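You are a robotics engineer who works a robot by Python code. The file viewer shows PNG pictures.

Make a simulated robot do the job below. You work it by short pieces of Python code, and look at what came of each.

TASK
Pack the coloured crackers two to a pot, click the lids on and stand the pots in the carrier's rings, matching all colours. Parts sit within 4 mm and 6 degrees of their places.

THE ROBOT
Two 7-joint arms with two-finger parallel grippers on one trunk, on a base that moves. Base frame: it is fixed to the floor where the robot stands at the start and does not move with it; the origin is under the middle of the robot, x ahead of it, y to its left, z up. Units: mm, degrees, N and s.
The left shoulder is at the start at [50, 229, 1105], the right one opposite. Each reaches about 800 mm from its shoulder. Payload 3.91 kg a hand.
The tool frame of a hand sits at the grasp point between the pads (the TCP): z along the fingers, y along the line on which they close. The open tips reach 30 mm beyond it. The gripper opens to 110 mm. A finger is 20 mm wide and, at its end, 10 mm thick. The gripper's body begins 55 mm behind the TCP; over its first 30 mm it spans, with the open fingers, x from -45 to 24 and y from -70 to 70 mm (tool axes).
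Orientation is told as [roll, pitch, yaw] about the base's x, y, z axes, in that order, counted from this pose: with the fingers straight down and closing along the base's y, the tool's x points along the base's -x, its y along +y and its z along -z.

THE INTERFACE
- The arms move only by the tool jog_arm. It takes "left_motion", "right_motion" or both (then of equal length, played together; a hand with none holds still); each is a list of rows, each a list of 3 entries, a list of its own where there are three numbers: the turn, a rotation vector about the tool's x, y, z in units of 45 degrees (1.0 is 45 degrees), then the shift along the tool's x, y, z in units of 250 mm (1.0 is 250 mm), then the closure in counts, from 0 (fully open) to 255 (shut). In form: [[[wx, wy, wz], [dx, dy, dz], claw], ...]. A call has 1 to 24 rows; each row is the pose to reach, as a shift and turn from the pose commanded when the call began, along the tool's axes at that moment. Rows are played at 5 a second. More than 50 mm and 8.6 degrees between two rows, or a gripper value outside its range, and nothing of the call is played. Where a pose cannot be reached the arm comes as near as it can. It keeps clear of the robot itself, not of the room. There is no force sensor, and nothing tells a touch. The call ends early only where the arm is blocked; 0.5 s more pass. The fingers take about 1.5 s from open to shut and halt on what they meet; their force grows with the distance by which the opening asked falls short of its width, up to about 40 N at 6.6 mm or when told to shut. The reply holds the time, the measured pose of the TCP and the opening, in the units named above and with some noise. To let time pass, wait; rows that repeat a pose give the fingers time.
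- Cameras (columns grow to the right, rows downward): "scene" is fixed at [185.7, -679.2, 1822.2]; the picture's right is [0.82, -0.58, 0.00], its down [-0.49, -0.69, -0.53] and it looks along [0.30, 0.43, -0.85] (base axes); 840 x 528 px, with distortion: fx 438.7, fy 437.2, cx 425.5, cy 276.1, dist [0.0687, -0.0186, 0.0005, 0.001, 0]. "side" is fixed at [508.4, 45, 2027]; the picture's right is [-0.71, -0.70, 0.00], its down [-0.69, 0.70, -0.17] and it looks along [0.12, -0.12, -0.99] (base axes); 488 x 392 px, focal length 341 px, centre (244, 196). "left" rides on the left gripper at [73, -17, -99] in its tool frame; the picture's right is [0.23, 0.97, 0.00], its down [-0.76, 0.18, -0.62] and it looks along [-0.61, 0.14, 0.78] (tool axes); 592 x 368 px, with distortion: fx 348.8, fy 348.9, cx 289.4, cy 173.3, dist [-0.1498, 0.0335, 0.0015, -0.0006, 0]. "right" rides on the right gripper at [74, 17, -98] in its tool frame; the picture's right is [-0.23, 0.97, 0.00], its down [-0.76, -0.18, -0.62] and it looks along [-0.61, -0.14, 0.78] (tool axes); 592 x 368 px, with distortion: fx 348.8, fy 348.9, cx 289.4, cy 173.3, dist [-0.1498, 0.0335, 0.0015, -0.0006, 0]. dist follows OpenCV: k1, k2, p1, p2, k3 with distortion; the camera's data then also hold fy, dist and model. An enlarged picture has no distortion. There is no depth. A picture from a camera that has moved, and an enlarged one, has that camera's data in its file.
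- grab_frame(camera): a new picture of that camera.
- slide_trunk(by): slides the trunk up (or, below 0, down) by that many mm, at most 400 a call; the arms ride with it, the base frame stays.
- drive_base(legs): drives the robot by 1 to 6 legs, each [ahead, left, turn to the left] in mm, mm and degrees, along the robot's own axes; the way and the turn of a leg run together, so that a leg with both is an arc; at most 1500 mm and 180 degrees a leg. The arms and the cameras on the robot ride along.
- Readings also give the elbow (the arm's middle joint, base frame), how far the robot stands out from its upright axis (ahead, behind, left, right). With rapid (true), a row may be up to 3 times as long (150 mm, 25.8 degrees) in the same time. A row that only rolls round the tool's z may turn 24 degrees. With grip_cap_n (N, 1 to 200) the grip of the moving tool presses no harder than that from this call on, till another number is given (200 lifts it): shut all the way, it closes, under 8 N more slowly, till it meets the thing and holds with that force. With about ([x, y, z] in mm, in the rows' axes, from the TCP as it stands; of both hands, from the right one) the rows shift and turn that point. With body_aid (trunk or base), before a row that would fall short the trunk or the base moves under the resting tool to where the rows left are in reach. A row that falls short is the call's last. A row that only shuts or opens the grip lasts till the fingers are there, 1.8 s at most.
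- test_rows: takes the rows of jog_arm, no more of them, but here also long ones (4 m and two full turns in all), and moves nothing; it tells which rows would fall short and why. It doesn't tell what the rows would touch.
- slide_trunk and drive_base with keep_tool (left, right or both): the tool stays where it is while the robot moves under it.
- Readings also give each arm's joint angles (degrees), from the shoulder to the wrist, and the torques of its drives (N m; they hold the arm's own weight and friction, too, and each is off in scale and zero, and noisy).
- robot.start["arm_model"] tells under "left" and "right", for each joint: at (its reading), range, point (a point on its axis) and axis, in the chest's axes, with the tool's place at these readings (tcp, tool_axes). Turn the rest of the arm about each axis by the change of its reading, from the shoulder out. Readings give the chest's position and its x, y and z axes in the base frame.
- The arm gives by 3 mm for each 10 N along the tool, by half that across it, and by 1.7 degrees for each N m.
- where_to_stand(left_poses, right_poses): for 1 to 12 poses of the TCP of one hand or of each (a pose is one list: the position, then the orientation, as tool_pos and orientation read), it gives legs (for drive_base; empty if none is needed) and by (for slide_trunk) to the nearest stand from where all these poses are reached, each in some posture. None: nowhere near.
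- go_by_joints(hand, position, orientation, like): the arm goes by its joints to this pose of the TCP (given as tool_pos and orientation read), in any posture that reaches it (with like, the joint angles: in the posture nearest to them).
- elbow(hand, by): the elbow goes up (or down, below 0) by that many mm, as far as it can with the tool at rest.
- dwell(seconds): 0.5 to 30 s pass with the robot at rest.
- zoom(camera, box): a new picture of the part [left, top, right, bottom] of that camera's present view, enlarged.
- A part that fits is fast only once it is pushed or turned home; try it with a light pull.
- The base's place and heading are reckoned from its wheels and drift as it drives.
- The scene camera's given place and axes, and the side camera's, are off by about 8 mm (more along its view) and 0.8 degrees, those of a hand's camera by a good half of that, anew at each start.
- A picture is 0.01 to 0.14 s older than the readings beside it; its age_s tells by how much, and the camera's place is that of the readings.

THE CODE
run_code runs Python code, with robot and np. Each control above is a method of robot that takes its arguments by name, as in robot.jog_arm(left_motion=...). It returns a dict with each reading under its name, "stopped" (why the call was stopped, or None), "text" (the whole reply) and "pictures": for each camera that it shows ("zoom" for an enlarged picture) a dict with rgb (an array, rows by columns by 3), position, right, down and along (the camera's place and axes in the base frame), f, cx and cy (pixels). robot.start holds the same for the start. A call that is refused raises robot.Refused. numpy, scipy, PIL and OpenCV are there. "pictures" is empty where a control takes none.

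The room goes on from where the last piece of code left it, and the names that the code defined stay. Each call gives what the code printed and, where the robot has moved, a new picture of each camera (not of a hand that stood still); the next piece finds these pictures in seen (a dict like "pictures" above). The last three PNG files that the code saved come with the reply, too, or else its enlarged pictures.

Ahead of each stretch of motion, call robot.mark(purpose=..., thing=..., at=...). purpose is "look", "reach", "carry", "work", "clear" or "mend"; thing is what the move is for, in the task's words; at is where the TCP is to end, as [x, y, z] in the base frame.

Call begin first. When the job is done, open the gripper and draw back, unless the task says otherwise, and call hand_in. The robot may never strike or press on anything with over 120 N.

Request:
begin()

```text
The code runs in /workdir/runs/start0.
time_s: 0.0
left_tool_pos: [514.5, 143.0, 1041.5]
left_orientation: [-0.1, -0.1, 0.0]
left_gripper_width: 110.0
left_joint angles: [96.1, 28.8, -75.8, 81.1, -87.2, 107.8, -126.6]
left_joint torques: [14.17, 1.71, 7.37, -0.01, 0.32, 0.0, 0.57]
left_elbow: [329.8, 363.1, 1139.4]
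right_tool_pos: [304.0, -177.0, 1103.4]
right_orientation: [0.0, 0.0, 0.0]
right_gripper_width: 109.9
right_joint angles: [101.0, 46.8, -60.6, 124.2, -60.5, 115.2, -93.9]
right_joint torques: [9.65, -0.51, 4.88, -1.55, -0.03, -0.03, -0.06]
right_elbow: [269.4, -442.1, 1158.0]
trunk travel left (down, up): [-325.0, 178.0]
robot x, y, heading: [-0.6, -1.7, 0.0]
stands out: [563.0, 295.0, 431.0, 512.0]
chest position: [0.7, 0.2, 1104.7]
chest axes: [[1.0, 0.0, 0.0], [0.0, 1.0, 0.0], [0.0, 0.0, 1.0]]
at 0 s; pictures: scene, right, left, side
```

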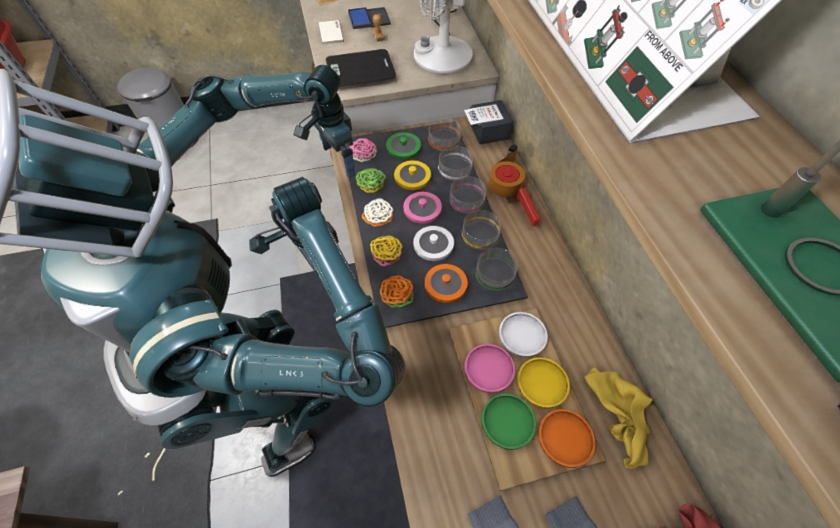

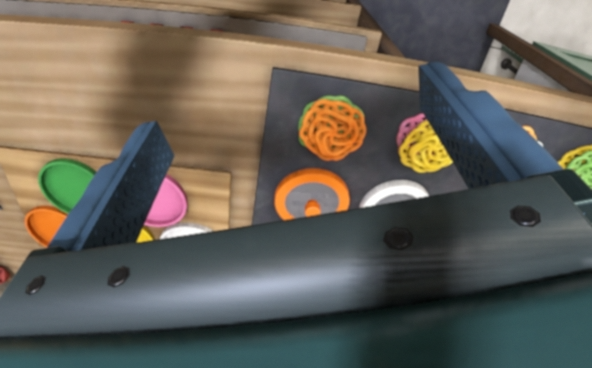

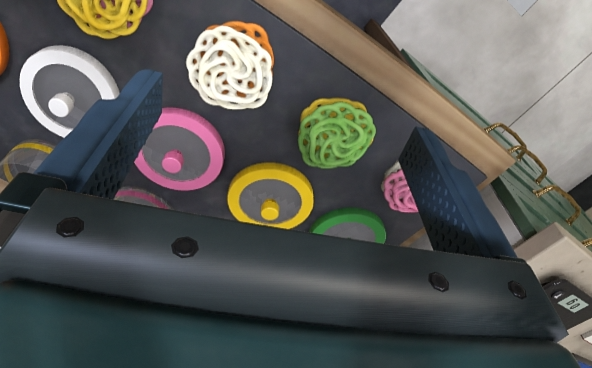

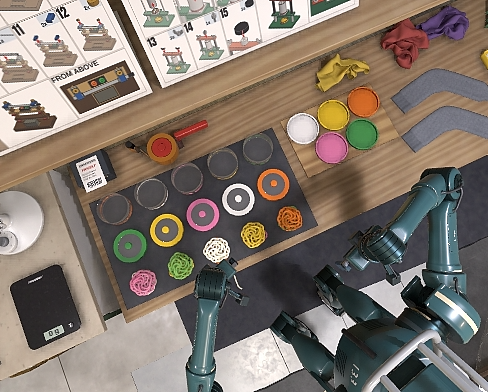

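```python
import json
print(robot.start.keys())
for k,v in robot.start.items():
    if k not in ('pictures','text'):
        print(k, v)
for k,v in robot.start['pictures'].items():
    print(k, {a:(b if a!='rgb' else b.shape) for a,b in v.items()})
r=robot.zoom(camera='scene', box=[335,110,535,330])
z1=r['pictures']['zoom']; print({a:(b if a!='rgb' else b.shape) for a,b in z1.items()})
r=robot.zoom(camera='scene', box=[440,300,620,490])
z2=r['pictures']['zoom']
r=robot.zoom(camera='side', box=[85,120,325,320])
z3=r['pictures']['zoom']
```

```text
dict_keys(['stopped', 'text', 'time_s', 'left_tool_pos', 'left_orientation', 'left_gripper_width', 'left_joint angles', 'left_joint torques', 'left_elbow', 'right_tool_pos', 'right_orientation', 'right_gripper_width', 'right_joint angles', 'right_joint torques', 'right_elbow', 'trunk travel left (down, up)', 'robot x, y, heading', 'stands out', 'chest position', 'chest axes', 'pictures', 'arm_model'])
stopped None
time_s 0.0
left_tool_pos [514.5, 143.0, 1041.5]
left_orientation [-0.1, -0.1, 0.0]
left_gripper_width 110.0
left_joint angles [96.1, 28.8, -75.8, 81.1, -87.2, 107.8, -126.6]
left_joint torques [14.17, 1.71, 7.37, -0.01, 0.32, 0.0, 0.57]
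left_elbow [329.8, 363.1, 1139.4]
right_tool_pos [304.0, -177.0, 1103.4]
right_orientation [0.0, 0.0, 0.0]
right_gripper_width 109.9
right_joint angles [101.0, 46.8, -60.6, 124.2, -60.5, 115.2, -93.9]
right_joint torques [9.65, -0.51, 4.88, -1.55, -0.03, -0.03, -0.06]
right_elbow [269.4, -442.1, 1158.0]
trunk travel left (down, up) [-325.0, 178.0]
robot x, y, heading [-0.6, -1.7, 0.0]
stands out [563.0, 295.0, 431.0, 512.0]
chest position [0.7, 0.2, 1104.7]
chest axes [[1.0, 0.0, 0.0], [0.0, 1.0, 0.0], [0.0, 0.0, 1.0]]
arm_model {'left': {'at': [96.12, 28.83, -75.75, 81.09, -87.18, 107.78, -126.63], 'range': [[-66.0, 170.0], [-23.0, 147.0], [-147.0, 147.0], [2.0, 144.0], [-164.0, 164.0], [-115.0, 115.0], [-172.0, 172.0]], 'point': [[50.0, 164.6, 0.0], [50.0, 229.0, 0.0], [131.0, 273.9, 8.7], [328.8, 361.5, 34.8], [399.2, 300.3, 65.1], [515.1, 144.5, 127.4], [515.1, 144.4, 72.4]], 'axis': [[0.0, -1.0, 0.0], [-0.1066, 0.0, 0.9943], [-0.871, -0.4823, -0.0934], [0.2213, -0.2156, -0.9511], [-0.5682, 0.7641, -0.3054], [0.8025, 0.5967, -0.0002], [0.0001, 0.0002, 1.0]], 'slides': [False, False, False, False, False, False, False], 'tcp': [515.1, 144.4, -62.6], 'tool_axes': [[-1.0, 0.0, 0.0001], [0.0, 1.0, -0.0002], [-0.0001, -0.0002, -1.0]]}, 'right': {'at': [100.95, 46.79, -60.63, 124.16, -60.5, 115.16, -93.89], 'range': [[-66.0, 170.0], [-23.0, 147.0], [-147.0, 147.0], [2.0, 144.0], [-164.0, 164.0], [-115.0, 115.0], [-172.0, 172.0]], 'point': [[50.0, -164.6, 0.0], [50.0, -229.0, 0.0], [112.5, -296.8, 12.1], [269.0, -443.0, 52.4], [292.0, -361.7, 102.1], [304.5, -177.4, 188.8], [304.5, -177.4, 133.8]], 'axis': [[0.0, -1.0, 0.0], [0.19, 0.0, -0.9818], [0.6723, -0.7288, 0.1301], [-0.5164, -0.3358, 0.7877], [0.0614, 0.903, 0.4252], [-0.9977, 0.0678, 0.0], [0.0, 0.0, -1.0]], 'slides':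 [False, False, False, False, False, False, False], 'tcp': [304.5, -177.4, -1.2], 'tool_axes': [[-1.0, 0.0, 0.0], [0.0, 1.0, 0.0], [0.0, 0.0, -1.0]]}}
scene {'position': array([ 185.7, -679.2, 1822.2]), 'right': array([ 0.8168, -0.5769,  0.    ]), 'down': array([-0.4902, -0.694 , -0.5274]), 'along': array([ 0.3043,  0.4308, -0.8496]), 'f': 438.7, 'cx': 425.5, 'cy': 276.1, 'fy': 437.2, 'dist': array([ 0.0687, -0.0186,  0.0005,  0.001 ,  0.    ]), 'model': 'radial', 'age_s': 0.059, 'rgb': (528, 840, 3)}
right {'position': array([ 228.7, -160.3, 1201.9]), 'right': array([2.265e-01, 9.740e-01, 3.000e-04]), 'down': array([ 0.7621, -0.1775,  0.6226]), 'along': array([ 0.6065, -0.1408, -0.7826]), 'f': 348.8, 'cx': 289.4, 'cy': 173.3, 'fy': 348.9, 'dist': array([-0.1498,  0.0335,  0.0015, -0.0006,  0.    ]), 'model': 'radial', 'age_s': 0.051, 'rgb': (368, 592, 3)}
left {'position': array([ 440.4,  127. , 1141. ]), 'right': array([-0.2263,  0.9741, -0.0012]), 'down': array([0.7617, 0.1777, 0.6231]), 'along': array([ 0.6071,  0.1401, -0.7821]), 'f': 348.8, 'cx': 289.4, 'cy': 173.3, 'fy': 348.9, 'dist': array([-0.1498,  0.0335,  0.0015, -0.0006,  0.    ]), 'model': 'radial', 'age_s': 0.039, 'rgb': (368, 592, 3)}
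side {'position': array([ 508.4,   45. , 2027. ]), 'right': array([-0.7144, -0.6998,  0.    ]), 'down': array([-0.6901,  0.7044, -0.166 ]), 'along': array([ 0.1161, -0.1186, -0.9861]), 'f': 341.1, 'cx': 244.0, 'cy': 196.0, 'age_s': 0.091, 'rgb': (392, 488, 3)}
{'position': array([ 185.7, -679.2, 1822.2]), 'right': array([ 0.8168, -0.5769,  0.    ]), 'down': array([-0.4902, -0.694 , -0.5274]), 'along': array([ 0.3043,  0.4308, -0.8496]), 'f': 1052.4, 'cx': 397.6, 'cy': 396.2, 'age_s': 0.059, 'rgb': (526, 840, 3)}
at 0 s; pictures: 002_zoom.png, 003_zoom.png, 004_zoom.png
```

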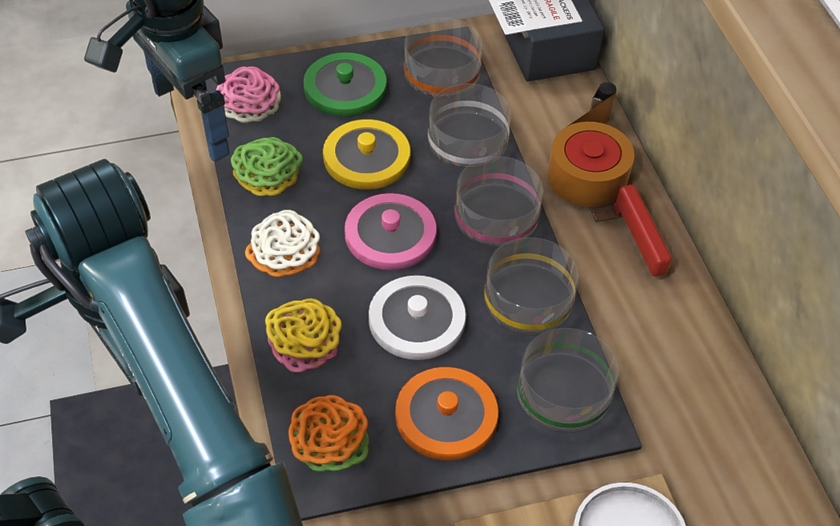

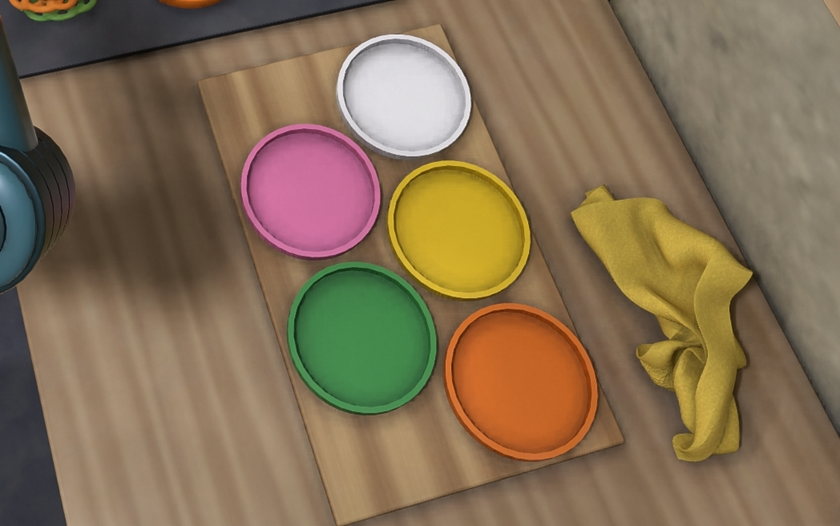

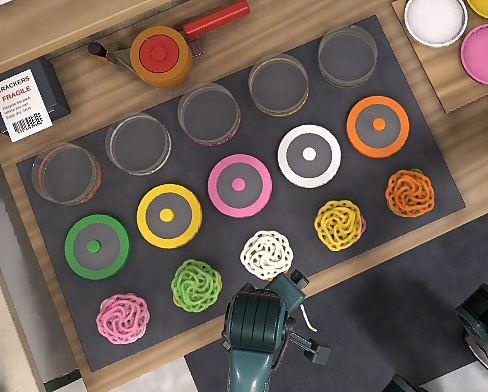

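```python
Z={}
def zoom(cam,box,name=None):
    r=robot.zoom(camera=cam, box=box)
    p=r['pictures']['zoom']
    if name: Z[name]=p
    return p
zoom('scene',[365,225,525,325],'s_a')
zoom('scene',[345,160,505,260],'s_b')
zoom('scene',[335,110,495,210],'s_c')
```

```text
at 0 s; pictures: 005_zoom.png, 006_zoom.png, 007_zoom.png
```

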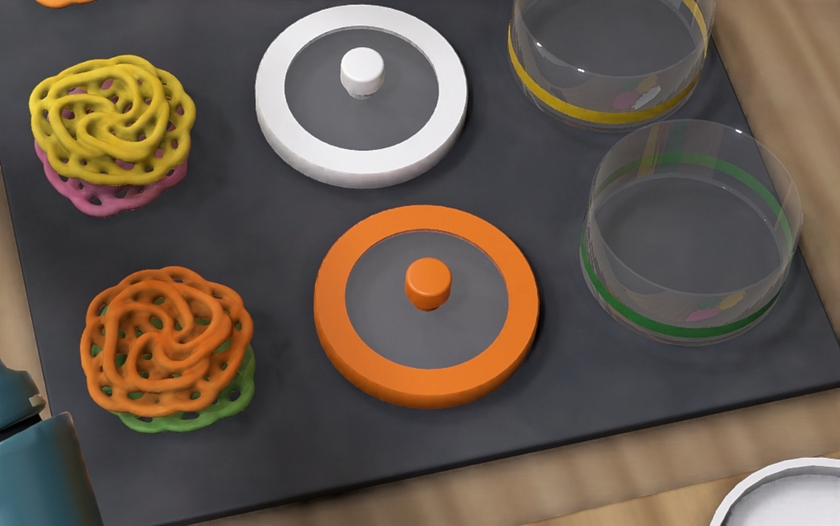

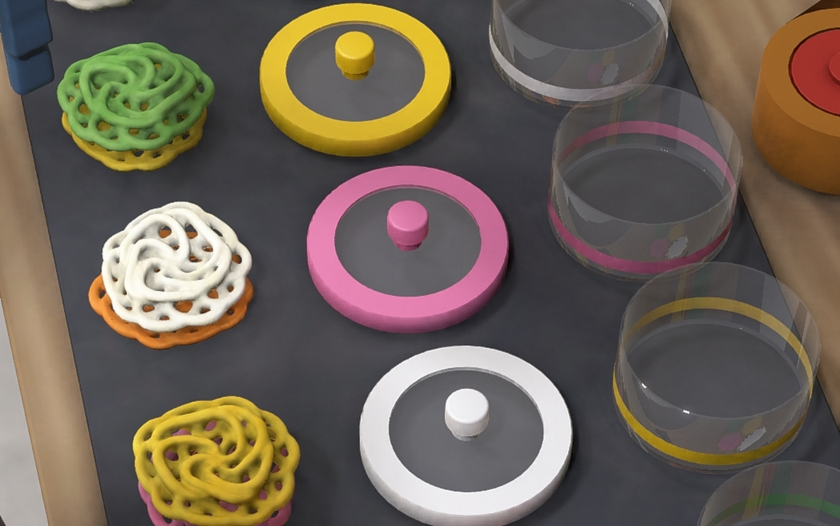

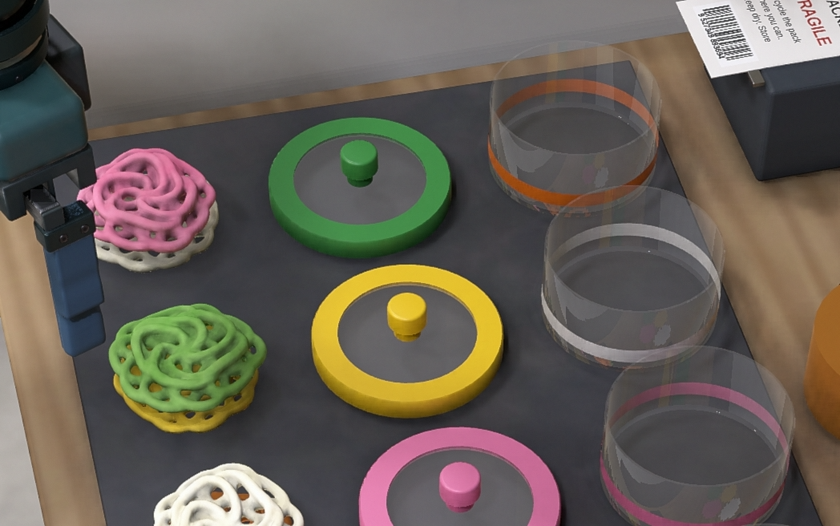

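```python
zoom('side',[66,145,126,205],'label')
zoom('scene',[455,95,525,140],'label2')
zoom('side',[280,75,400,175],'side_car')
```

```text
at 0 s; pictures: 008_zoom.png, 009_zoom.png, 010_zoom.png
```

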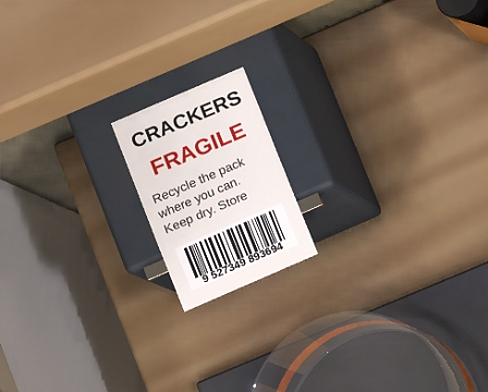

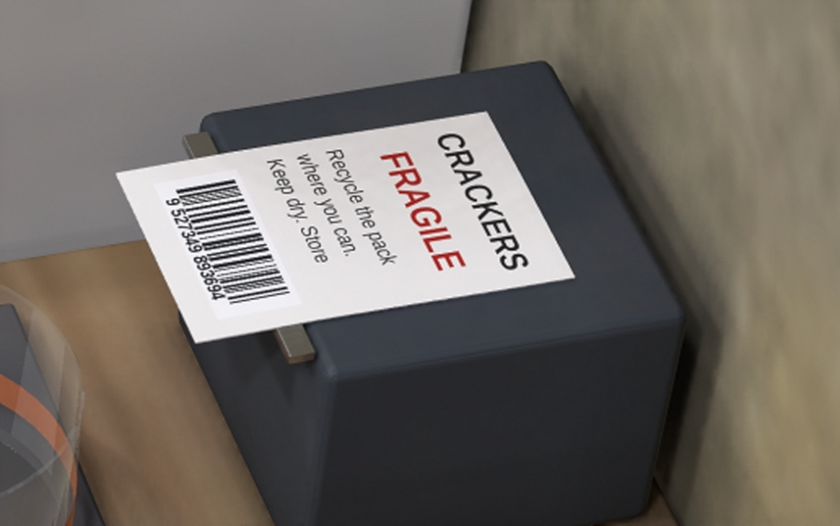

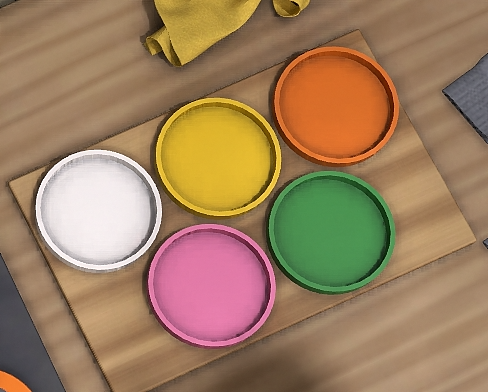

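```python
import cv2, os
from PIL import Image
from scipy.spatial.transform import Rotation as Rot
from scipy.optimize import least_squares
np.set_printoptions(precision=2, suppress=True, linewidth=150)
def camR(p): 
    R=np.array([p['right'],p['down'],p['along']],float)
    u,s,vt=np.linalg.svd(R); return u@vt
def Kd(p):
    K=np.array([[p['f'],0,p['cx']],[0,p.get('fy',p['f']),p['cy']],[0,0,1]],float)
    d=np.array(p.get('dist',np.zeros(5)),float)
    return K,d
def proj(p,X):
    X=np.atleast_2d(np.array(X,float))
    c=(X-np.array(p['position']))@camR(p).T
    K,d=Kd(p)
    x=c[:,0]/c[:,2]; y=c[:,1]/c[:,2]; r2=x*x+y*y
    rad=1+d[0]*r2+d[1]*r2*r2+d[4]*r2**3
    xd=x*rad+2*d[2]*x*y+d[3]*(r2+2*x*x); yd=y*rad+d[2]*(r2+2*y*y)+2*d[3]*x*y
    return np.stack([K[0,0]*xd+K[0,2],K[1,1]*yd+K[1,2]],1)
def ray(p,uv):
    uv=np.atleast_2d(np.array(uv,float))
    K,d=Kd(p)
    n=cv2.undistortPointsIter(uv.reshape(-1,1,2),K,d,None,None,(cv2.TERM_CRITERIA_COUNT|cv2.TERM_CRITERIA_EPS,50,1e-9)).reshape(-1,2)
    v=np.c_[n,np.ones(len(n))]@camR(p)
    return v/np.linalg.norm(v,axis=1)[:,None]
def onz(p,uv,z):
    v=ray(p,uv); o=np.array(p['position'])
    return o+v*((z-o[2])/v[:,2])[:,None]
def tri(obs):
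    A=np.zeros((3,3));b=np.zeros(3)
    for p,uv in obs:
        v=ray(p,uv)[0];M=np.eye(3)-np.outer(v,v);A+=M;b+=M@np.array(p['position'])
    X=np.linalg.solve(A,b)
    res=[np.linalg.norm(np.cross(X-np.array(p['position']),ray(p,uv)[0])) for p,uv in obs]
    return X,np.array(res)
def save(img,name):
    Image.fromarray(np.ascontiguousarray(img).astype(np.uint8)).save(name)
S0=robot.start['pictures']
zoom('side',[85,190,195,305],'d_c')
zoom('side',[160,150,270,280],'d_b')
zoom('side',[220,125,325,250],'d_a')
print(os.listdir('.'))
```

```text
['now.json', '.link', '.new', '.mark', '.shown', 'printed.txt', 'pics']
at 0 s; pictures: 011_zoom.png, 012_zoom.png, 013_zoom.png
```

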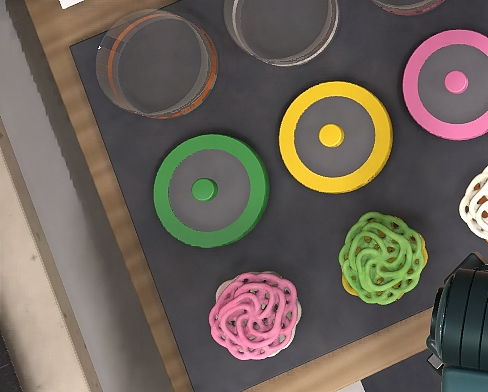

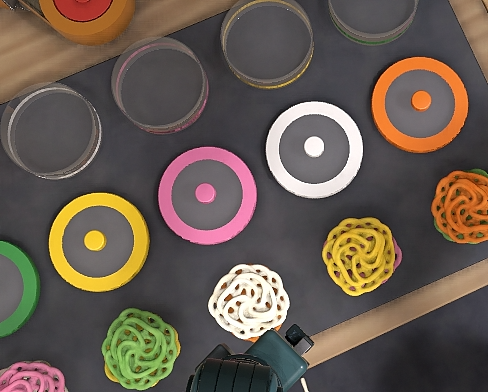

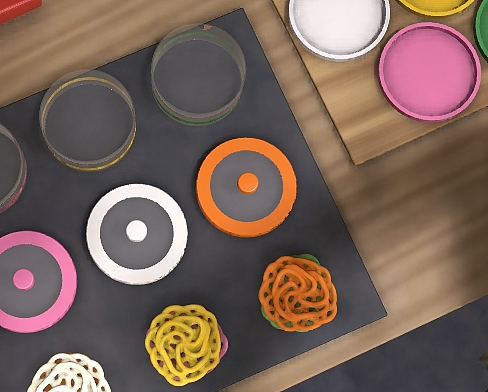

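```python
zoom('left',[130,10,400,240],'l0a')
zoom('left',[0,0,240,210],'l0b')
zoom('right',[240,50,470,230],'r0a')
for k in ['l0a','l0b','r0a']: print({a:(b if a!='rgb' else b.shape) for a,b in Z[k].items()})
```

```text
{'position': array([ 440.4,  127. , 1141. ]), 'right': array([-0.23,  0.97, -0.  ]), 'down': array([0.76, 0.18, 0.62]), 'along': array([ 0.61,  0.14, -0.78]), 'f': 533.1, 'cx': 337.2, 'cy': 267.7, 'age_s': 0.039, 'rgb': (373, 592, 3)}
{'position': array([ 440.4,  127. , 1141. ]), 'right': array([-0.23,  0.97, -0.  ]), 'down': array([0.76, 0.18, 0.62]), 'along': array([ 0.61,  0.14, -0.78]), 'f': 538.8, 'cx': 558.7, 'cy': 310.7, 'age_s': 0.039, 'rgb': (373, 592, 3)}
{'position': array([ 228.7, -160.3, 1201.9]), 'right': array([0.23, 0.97, 0.  ]), 'down': array([ 0.76, -0.18,  0.62]), 'along': array([ 0.61, -0.14, -0.78]), 'f': 682.2, 'cx': 156.9, 'cy': 257.4, 'age_s': 0.051, 'rgb': (373, 592, 3)}
at 0 s; pictures: 014_zoom.png, 015_zoom.png, 016_zoom.png
```

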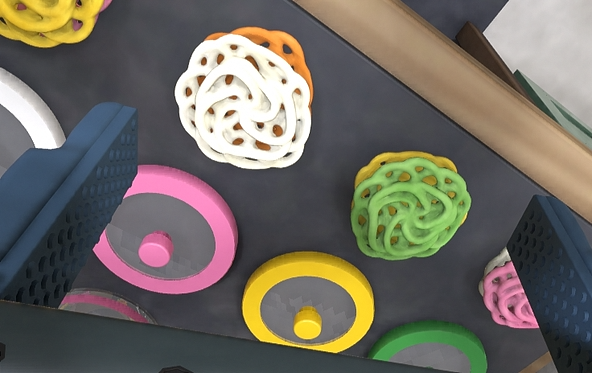

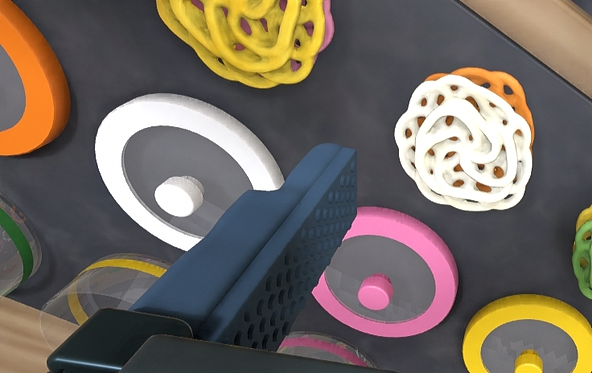

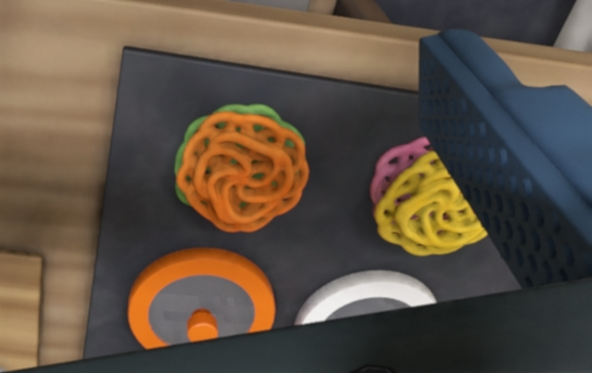

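```python
obs={'kw':[('s_a',(362,65)),('d_a',(136,231)),('l0b',(175,200))],
'ko':[('s_a',(428,275)),('d_a',(247,182)),('r0a',(202,333))],
'kp':[('s_b',(408,216)),('d_c',(455,82)),('l0a',(153,253))],
'ky':[('s_b',(354,46)),('d_c',(330,135)),('l0a',(307,326))],
'kg':[('s_c',(359,154)),('d_c',(203,189))],
'mat_nr':[('d_a',(387,315)),('r0a',(124,46))],
'mat_fl':[('d_c',(69,46)),('s_c',(632,61))],
}
for k,o in obs.items():
    print(k,*tri([(Z[a],uv) for a,uv in o]))
    if len(o)>2: print('   ',*tri([(Z[a],uv) for a,uv in o[:2]]))
```

```text
kw [651.19 -77.96 820.27] [11.51  7.73  4.4 ]
    [652.   -75.52 810.12] [9. 9.]
ko [ 599.14 -208.36  822.52] [11.39  8.42  4.39]
    [ 600.05 -206.02  812.4 ] [9.22 9.22]
kp [702.61  50.15 821.28] [11.52  9.07  4.27]
    [705.02  55.09 809.76] [9.42 9.42]
ky [754.9  178.95 819.38] [12.35 10.13  5.35]
    [757.57 185.66 809.52] [10.43 10.43]
kg [810.89 316.45 808.26] [10.83 10.83]
mat_nr [ 385.19 -217.7   776.85] [0.45 0.45]
mat_fl [1037.94  322.44  772.3 ] [11.19 11.19]
at 0 s; pictures: none, as the robot has not moved
```

```python
def grid(p,name,step=50,scale=1.5,box=None):
    im=p['rgb'] if isinstance(p,dict) else p
    if box is None: box=[0,0,im.shape[1],im.shape[0]]
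    x0,y0,x1,y1=box
    im=cv2.resize(np.ascontiguousarray(im[y0:y1,x0:x1]),None,fx=scale,fy=scale,interpolation=cv2.INTER_CUBIC)
    for x in range((x0+step-1)//step*step,x1,step):
        X=int(round((x-x0+.5)*scale-.5)); cv2.line(im,(X,0),(X,8),(255,0,0),1); cv2.putText(im,str(x),(X+2,18),0,0.4,(255,255,0),1)
        for y in range((y0+step-1)//step*step,y1,step):
            Y=int(round((y-y0+.5)*scale-.5)); cv2.drawMarker(im,(X,Y),(0,255,255),cv2.MARKER_CROSS,5,1)
    for y in range((y0+step-1)//step*step,y1,step):
        Y=int(round((y-y0+.5)*scale-.5)); cv2.line(im,(0,Y),(8,Y),(255,0,0),1); cv2.putText(im,str(y),(10,Y+4),0,0.4,(255,255,0),1)
    save(im,name)
zoom('scene',[270,85,410,173],'s_lg')
zoom('scene',[230,170,370,270],'s_rg')
zoom('side',[180,245,262,311],'d_lg')
```

```text
at 0 s; pictures: 017_zoom.png, 018_zoom.png, 019_zoom.png
```

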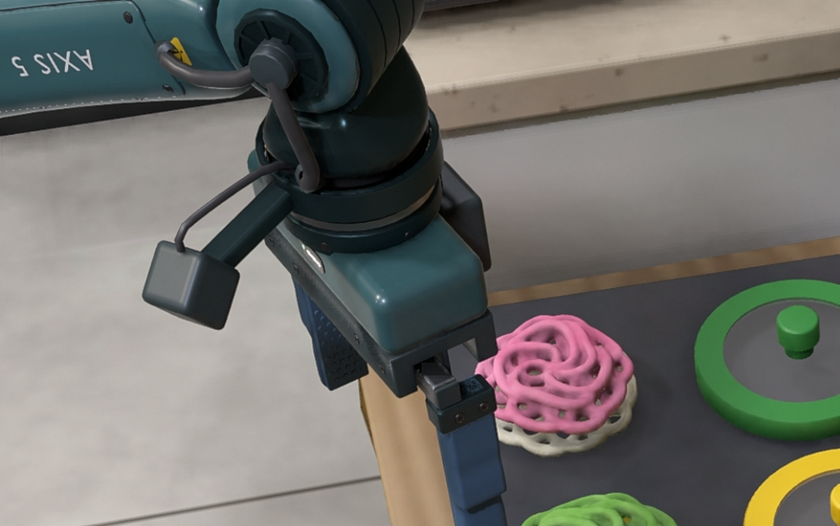

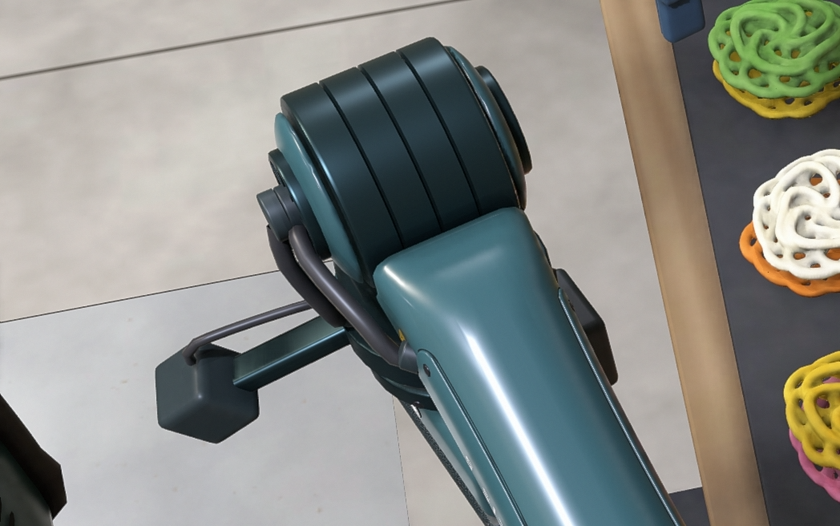

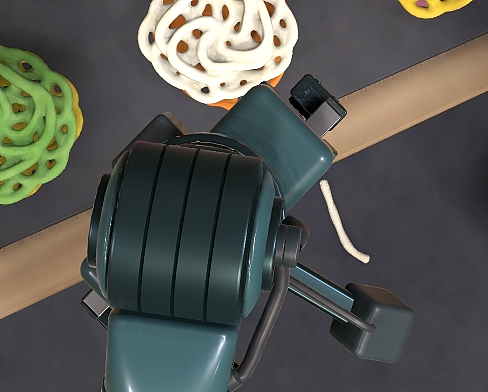

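```python
cols5=['O','W','P','Y','G']
sc={'lidG':(403,144),'lidY':(412,175),'lidP':(422,207),'lidW':(434,243),'lidO':(446,283),
'potO':(445,136),'potW':(455,165),'potP':(467,195),'potY':(481,231),'potG':(496,268),
'st1':(363,149),'st2':(370,180),'st3':(378,212),'st4':(386,249),'st5':(396,291),
'ringW':(523,334),'ringP':(490,368),'ringY':(544,382),'ringG':(509,421),'ringO':(567,437)}
sd={'lidG':(130,246),'lidY':(166,230),'lidP':(203,215),'lidW':(238,199),'lidO':(273,184),
'potO':(114,209),'potW':(151,194),'potP':(187,178),'potY':(222,163),'potG':(258,148),
'st1':(143,282),'st2':(180,265),'st3':(216,250),'st4':(253,235),'st5':(290,218),
'ringW':(303,128),'ringP':(332,148),'ringY':(333,115),'ringG':(362,134),'ringO':(363,102)}
for k,(u,v) in sc.items(): zoom('scene',[u-70,v-44,u+70,v+44],'S_'+k)
for k,(u,v) in sd.items(): zoom('side',[u-40,v-32,u+41,v+33],'D_'+k)
grid(Z['S_potG'],'a.png',scale=1.5); grid(Z['D_potG'],'b.png',scale=2.5); grid(Z['S_ringP'],'c.png',scale=1.5)
print(Z['S_potG']['f'],Z['D_potG']['f'])
```

```text
2613.7 2054.7
at 0 s; pictures: a.png, b.png, c.png
```

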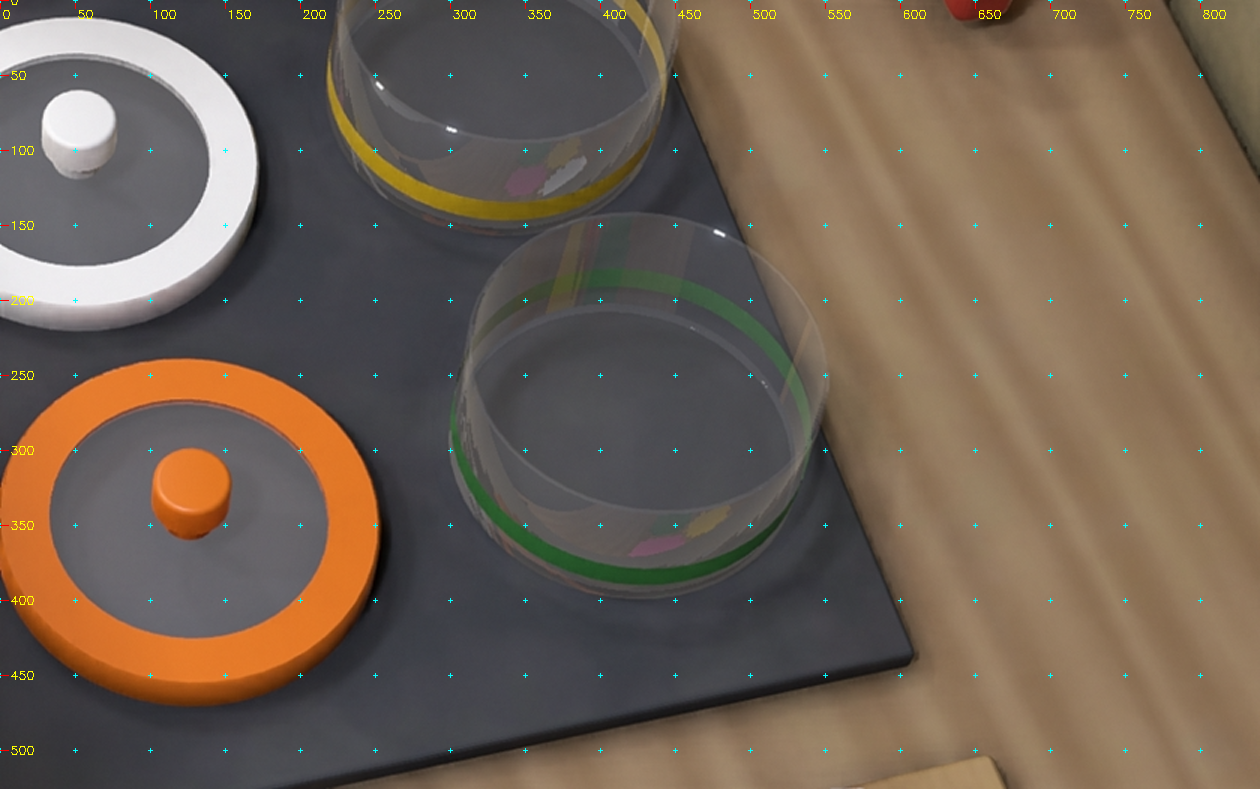

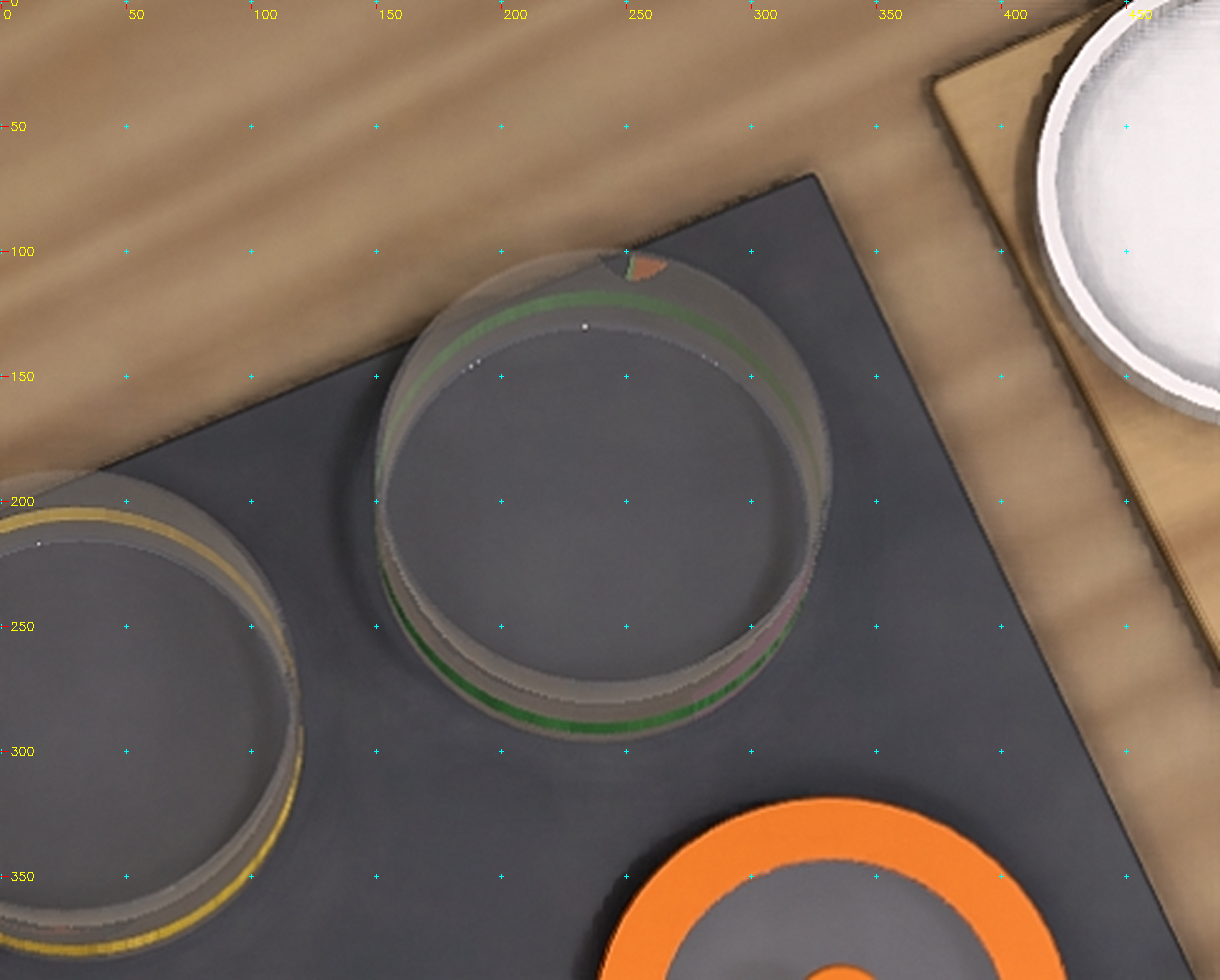

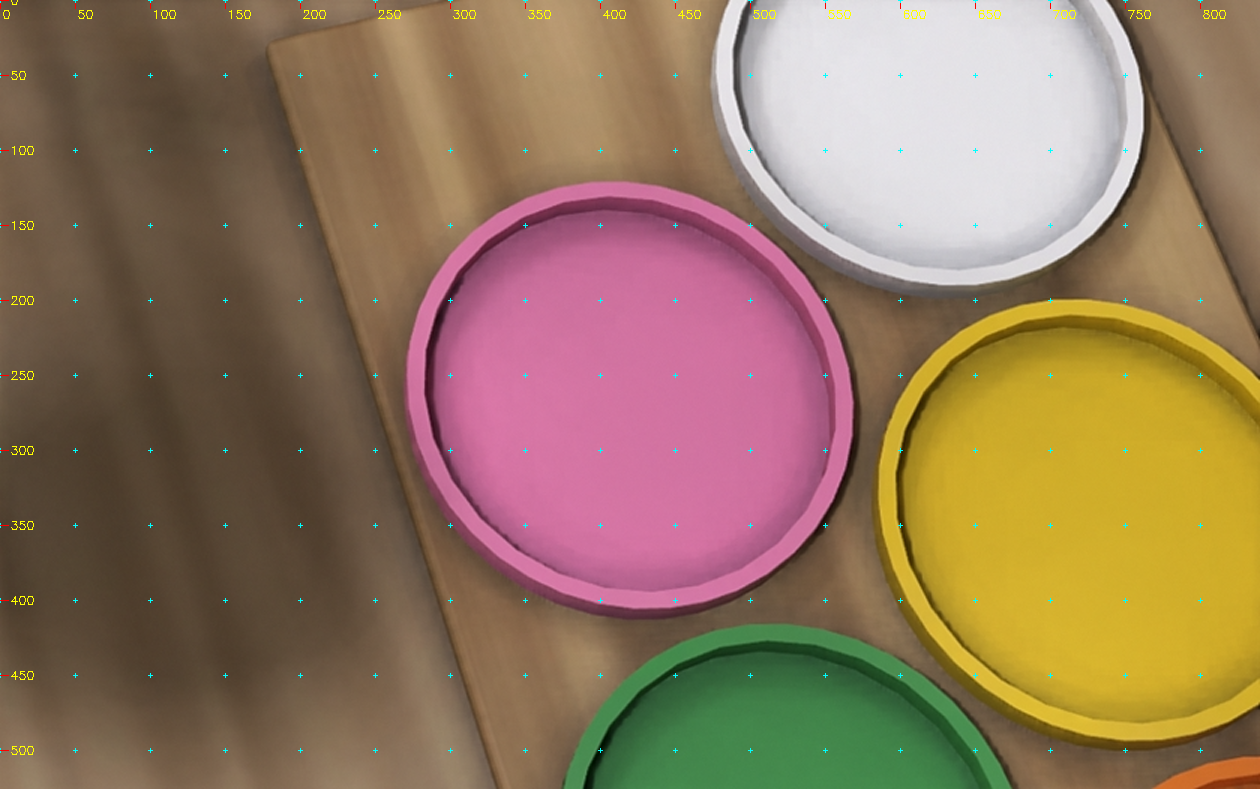

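```python
zoom('scene',[330,280,470,368],'S_matNR')
zoom('scene',[470,420,610,508],'S_carR')
zoom('side',[90,275,171,340],'D_matNL')
zoom('side',[345,70,426,135],'D_carFR')
zoom('side',[275,185,356,250],'D_matNR')
zoom('side',[345,110,426,175],'D_carNR')
grid(Z['S_matNR'],'a.png',scale=1.2); grid(Z['S_carR'],'b.png',scale=1.2)
im=np.vstack([np.hstack([Z['D_matNL']['rgb'],Z['D_carFR']['rgb']]),np.hstack([Z['D_matNR']['rgb'],Z['D_carNR']['rgb']])])
print(Z['D_matNL']['rgb'].shape)
grid(im,'c.png',scale=1.3)
```

```text
(392, 488, 3)
at 0 s; pictures: a.png, b.png, c.png
```

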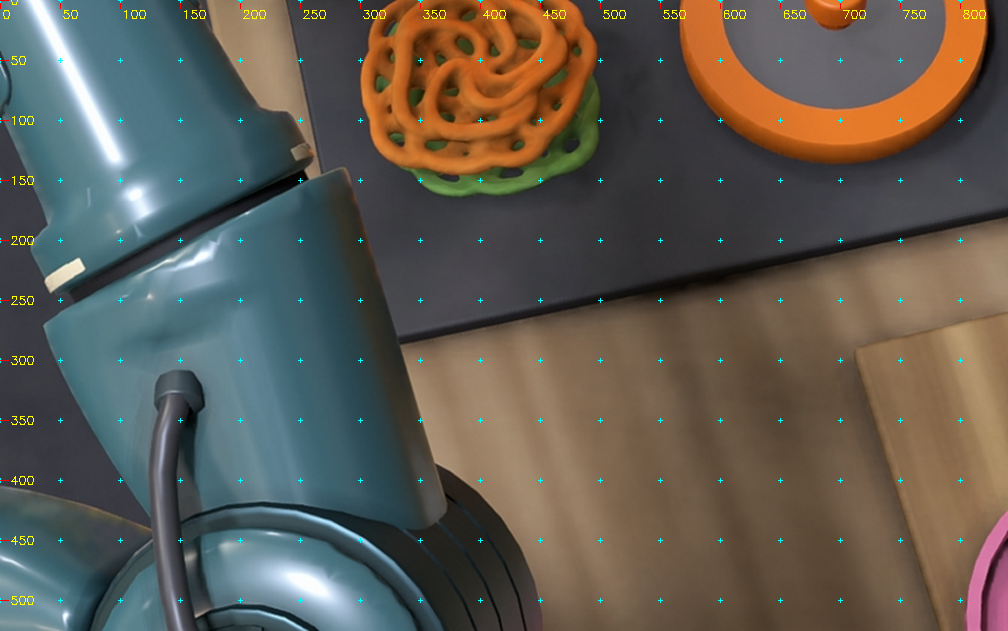

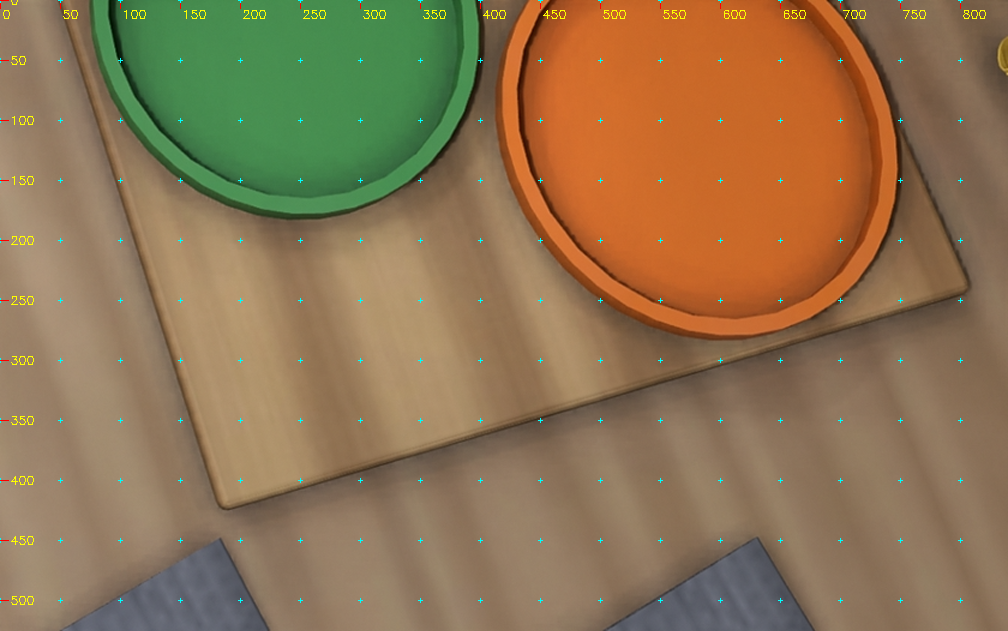

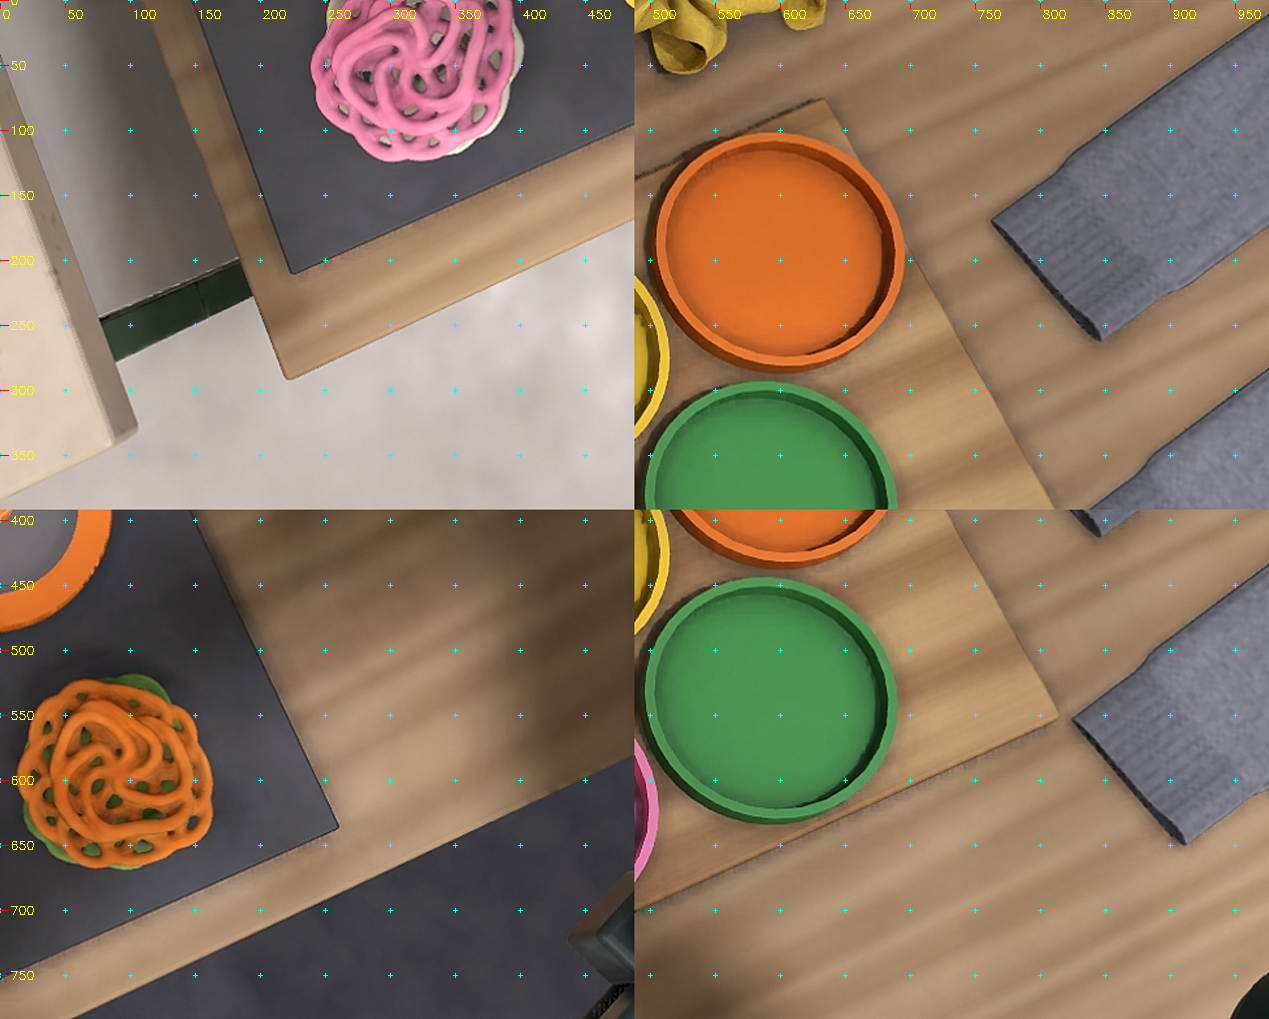

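```python
def camname(k):
    return {'s':'scene','S':'scene','d':'side','D':'side','l':'left','L':'left','r':'right','R':'right'}[k[0]]
class BA:
    def __init__(s): s.val={}; s.prior={}; s.terms=[]
    def add(s,k,v,sig=None,mean=None):
        if k in s.val: return
        s.val[k]=np.atleast_1d(np.array(v,float)).copy()
        if sig is not None: s.prior[k]=(np.array(s.val[k] if mean is None else mean,float).copy(),np.array(sig,float))
    def solve(s,terms,verbose=True,fixed=(),iters=30):
        # terms: list of (name, keys, func(vals)->residual); Gauss-Newton with per-term numerical Jacobians, Huber weights
        keys=[k for k in s.val if k not in fixed and any(k in t[1] for t in terms)]
        off={};n=0
        for k in keys: off[k]=n;n+=len(s.val[k])
        for it in range(iters):
            H=np.eye(n)*1e-6;g=np.zeros(n);cost=0
            for k in keys:
                if k in s.prior:
                    m,sg=s.prior[k];w=np.ones(len(s.val[k]))/sg**2;i=np.arange(off[k],off[k]+len(w))
                    H[i,i]+=w;g[i]+=w*(s.val[k]-m);cost+=np.sum(w*(s.val[k]-m)**2)
            for t in terms:
                name,ks,fn=t[:3]; wt=t[3] if len(t)>3 else 1.
                r=fn(s.val);J=[];idx=[]
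                for k in ks:
                    if k not in off: continue
                    for j in range(len(s.val[k])):
                        s.val[k][j]+=1e-3;J.append((fn(s.val)-r)/1e-3);s.val[k][j]-=1e-3;idx.append(off[k]+j)
                if not idx: continue
                J=np.array(J).T;w=wt/(1+(r/2.5)**2) if it>1 else wt/np.maximum(1,np.abs(r)/2)
                H[np.ix_(idx,idx)]+=J.T@(J*w[:,None]);g[idx]+=J.T@(w*r);cost+=np.sum(w*r*r)
            d=-np.linalg.solve(H,g)
            for k in keys: s.val[k]+=d[off[k]:off[k]+len(s.val[k])]
            if np.abs(d).max()<2e-2 and it>2: break
        C=np.linalg.inv(H);s.sd={k:np.sqrt(np.diag(C)[off[k]:off[k]+len(s.val[k])]) for k in keys}
        if verbose: print('iters',it,'cost',round(cost,1))
B=BA()
for c in ['scene','side']: B.add('c_'+c,np.zeros(6),[8,8,12,.8,.8,.8])
for c in ['left','right']: B.add('c_'+c,np.zeros(6),[4,4,5,.5,.5,.5])
FR={}   # picture name -> extra keys (frame noise, stand)
def corr(name,V=None,p=None):
    V=V or B.val; p=p or Z[name]
    if '_R' not in p: p['_R']=camR(p)
    d=V['c_'+camname(name)]; R=p['_R']
    pos=np.array(p['position'])+d[:3]@R
    R=cv2.Rodrigues(np.radians(d[3:]))[0].T@R
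    for k in FR.get(name,()):
        e=V[k]; Q=cv2.Rodrigues(np.radians(e[3:]))[0]; c=PIV[k]
        pos=Q@(pos-c)+c+e[:3]; R=R@Q.T
    return pos,R
PIV={}
def ckeys(name): return ['c_'+camname(name)]+list(FR.get(name,()))
def cpic(name):
    p=dict(Z[name]);pos,R=corr(name);p.pop('_R',None);p['position']=pos;p['right'],p['down'],p['along']=R;return p
def nrm(p,uv):
    K,d=Kd(p);uv=np.atleast_2d(np.array(uv,float))
    n=cv2.undistortPointsIter(uv.reshape(-1,1,2),K,d,None,None,(3,50,1e-9)).reshape(-1,2)
    return np.c_[n,np.ones(len(n))]
def pt_term(name,uv,keys,getX,sig=1.5,label=''):
    n=nrm(Z[name],uv)[0];f=Z[name]['f']
    def fn(V):
        pos,R=corr(name,V);c=R@(getX(V)-pos);return (c[:2]/c[2]-n[:2])*f/sig
    return (label+'@'+name,ckeys(name)+keys,fn)
def toolR(ori):
    return Rot.from_euler('xyz',ori,degrees=True).as_matrix()@np.diag([-1.,1,-1])
PT=[]
def addpt(k,o,zkey=None,sig=1.5):
    X,_=tri([(cpic(a),uv) for a,uv in o]) if len(o)>1 else (onz(cpic(o[0][0]),o[0][1],B.val[zkey][0])[0],0)
    if zkey: B.add(k,X[:2]);g=lambda V:np.r_[V[k],V[zkey]];ks=[k,zkey]
    else: B.add(k,X);g=lambda V:V[k];ks=[k]
    for a,uv in o: PT.append(pt_term(a,uv,ks,g,sig,k))
B.add('zk',[820]);B.add('zm',[780]);B.add('zc',[782])
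for k in ['kw','ko','kp','ky','kg']: addpt(k,obs[k],'zk',2)
addpt('matNR',[('D_matNR',(260,244)),('r0a',(124,46))],'zm')
addpt('matFL',obs['mat_fl'],'zm')
addpt('matFR',[('S_potG',(608,435)),('D_potG',(325,69))],'zm')
addpt('matNL',[('D_matNL',(224,210))],'zm')
addpt('carFL',[('S_potG',(660,505)),('D_potG',(373,32))],'zc')
addpt('carNL',[('S_ringP',(178,31)),('d_a',(356,164)),('r0a',(42,256))],'zc')
addpt('carNR',[('S_carR',(187,421)),('D_carNR',(325,159))],'zc')
addpt('carFR',[('S_carR',(808,238)),('D_carFR',(145,76))],'zc')
s0=robot.start
TL=np.array(s0['left_tool_pos']);RL=toolR(s0['left_orientation']);TR=np.array(s0['right_tool_pos']);RR=toolR(s0['right_orientation'])
B.add('tip',[10,55,30,65],[1.5,.5,1,1.5])
FT=[]
def tipterm(name,uv,T,R,sx,sy,outer=False,sig=2):
    return pt_term(name,uv,['tip'],lambda V:T+R@np.array([sx*V['tip'][0],sy*V['tip'][3 if outer else 1],V['tip'][2]]),sig,'tip')
FT+=[tipterm('s_lg',(329,391),TL,RL,1,1,sig=4),tipterm('s_lg',(369,375),TL,RL,-1,1,sig=4),tipterm('s_c',(68,357),TL,RL,1,-1,True,4),tipterm('s_c',(106,343),TL,RL,-1,-1,True,4)]
B.solve(PT+FT)
for k in B.sd: print(k,B.val[k],B.sd[k])
for t in PT+FT: print(t[0],t[2](B.val),end='; ')
```

```text
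iters 3 cost 9.2
c_scene [ 6.24 -1.4  -1.7   0.22  0.57  0.25] [5.85 4.58 8.08 0.23 0.29 0.33]
c_side [-0.21 -2.04  2.46 -0.01  0.09  0.12] [5.69 6.11 7.23 0.29 0.27 0.29]
c_left [ 1.25  1.93 -1.92 -0.32  0.07  0.19] [3.37 3.   3.85 0.38 0.44 0.38]
c_right [ 0.06  0.74  2.5   0.04 -0.02 -0.03] [3.24 3.34 3.81 0.38 0.38 0.41]
zk [818.43] [5.04]
zm [781.84] [5.72]
zc [781.27] [5.71]
kw [660.03 -81.89] [3.34 3.05]
ko [ 607.59 -211.27] [3.44 3.12]
kp [713.1   47.34] [3.6 3.5]
ky [765.55 177.12] [4.04 4.4 ]
kg [819.12 306.27] [4.56 5.39]
matNR [ 385.11 -217.94] [2.76 3.11]
matFL [1045.76  311.45] [6.56 6.1 ]
matFR [ 763.97 -371.9 ] [4.86 3.92]
matNL [665.62 467.23] [3.66 6.64]
carFL [ 758.91 -411.87] [5.02 4.12]
carNL [ 532.77 -323.99] [3.37 3.43]
carNR [ 393.4  -685.06] [4.71 5.93]
carFR [ 619.39 -772.33] [5.64 6.72]
tip [ 9.96 55.   30.1  64.98] [0.81 0.49 0.98 1.29]
kw@s_a [-0.1  -0.36]; kw@d_a [-0.   -0.49]; kw@l0b [-0.09 -0.32]; ko@s_a [0.3  0.25]; ko@d_a [ 0.09 -0.  ]; ko@r0a [ 0.56 -0.32]; kp@s_b [-0.18  0.1 ]; kp@d_c [ 0.1  -0.53]; kp@l0a [0.25 0.06]; ky@s_b [-0.18  0.17]; ky@d_c [0.12 0.02]; ky@l0a [-0.03  0.58]; kg@s_c [-0.07 -0.03]; kg@d_c [ 0.01 -0.11]; matNR@D_matNR [0.3  0.37]; matNR@r0a [0.05 0.52]; matFL@d_c [-0.18 -0.66]; matFL@s_c [-0.4   0.09]; matFR@S_potG [0.31 0.18]; matFR@D_potG [-0.2   0.51]; matNL@D_matNL [ 0. -0.]; carFL@S_potG [ 0.32 -0.29]; carFL@D_potG [0.38 0.41]; carNL@S_ringP [ 0.24 -0.11]; carNL@d_a [-0.5   0.62]; carNL@r0a [-0.47 -0.34]; carNR@S_carR [-0.18 -0.03]; carNR@D_carNR [ 0.02 -0.34]; carFR@S_carR [-0.27  0.17]; carFR@D_carFR [-0.31 -0.46]; tip@s_lg [-0.07  0.35]; tip@s_lg [-0.14 -0.2 ]; tip@s_c [0.61 0.16]; tip@s_c [ 0.02 -0.7 ];
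at 0 s; pictures: none, as the robot has not moved
```

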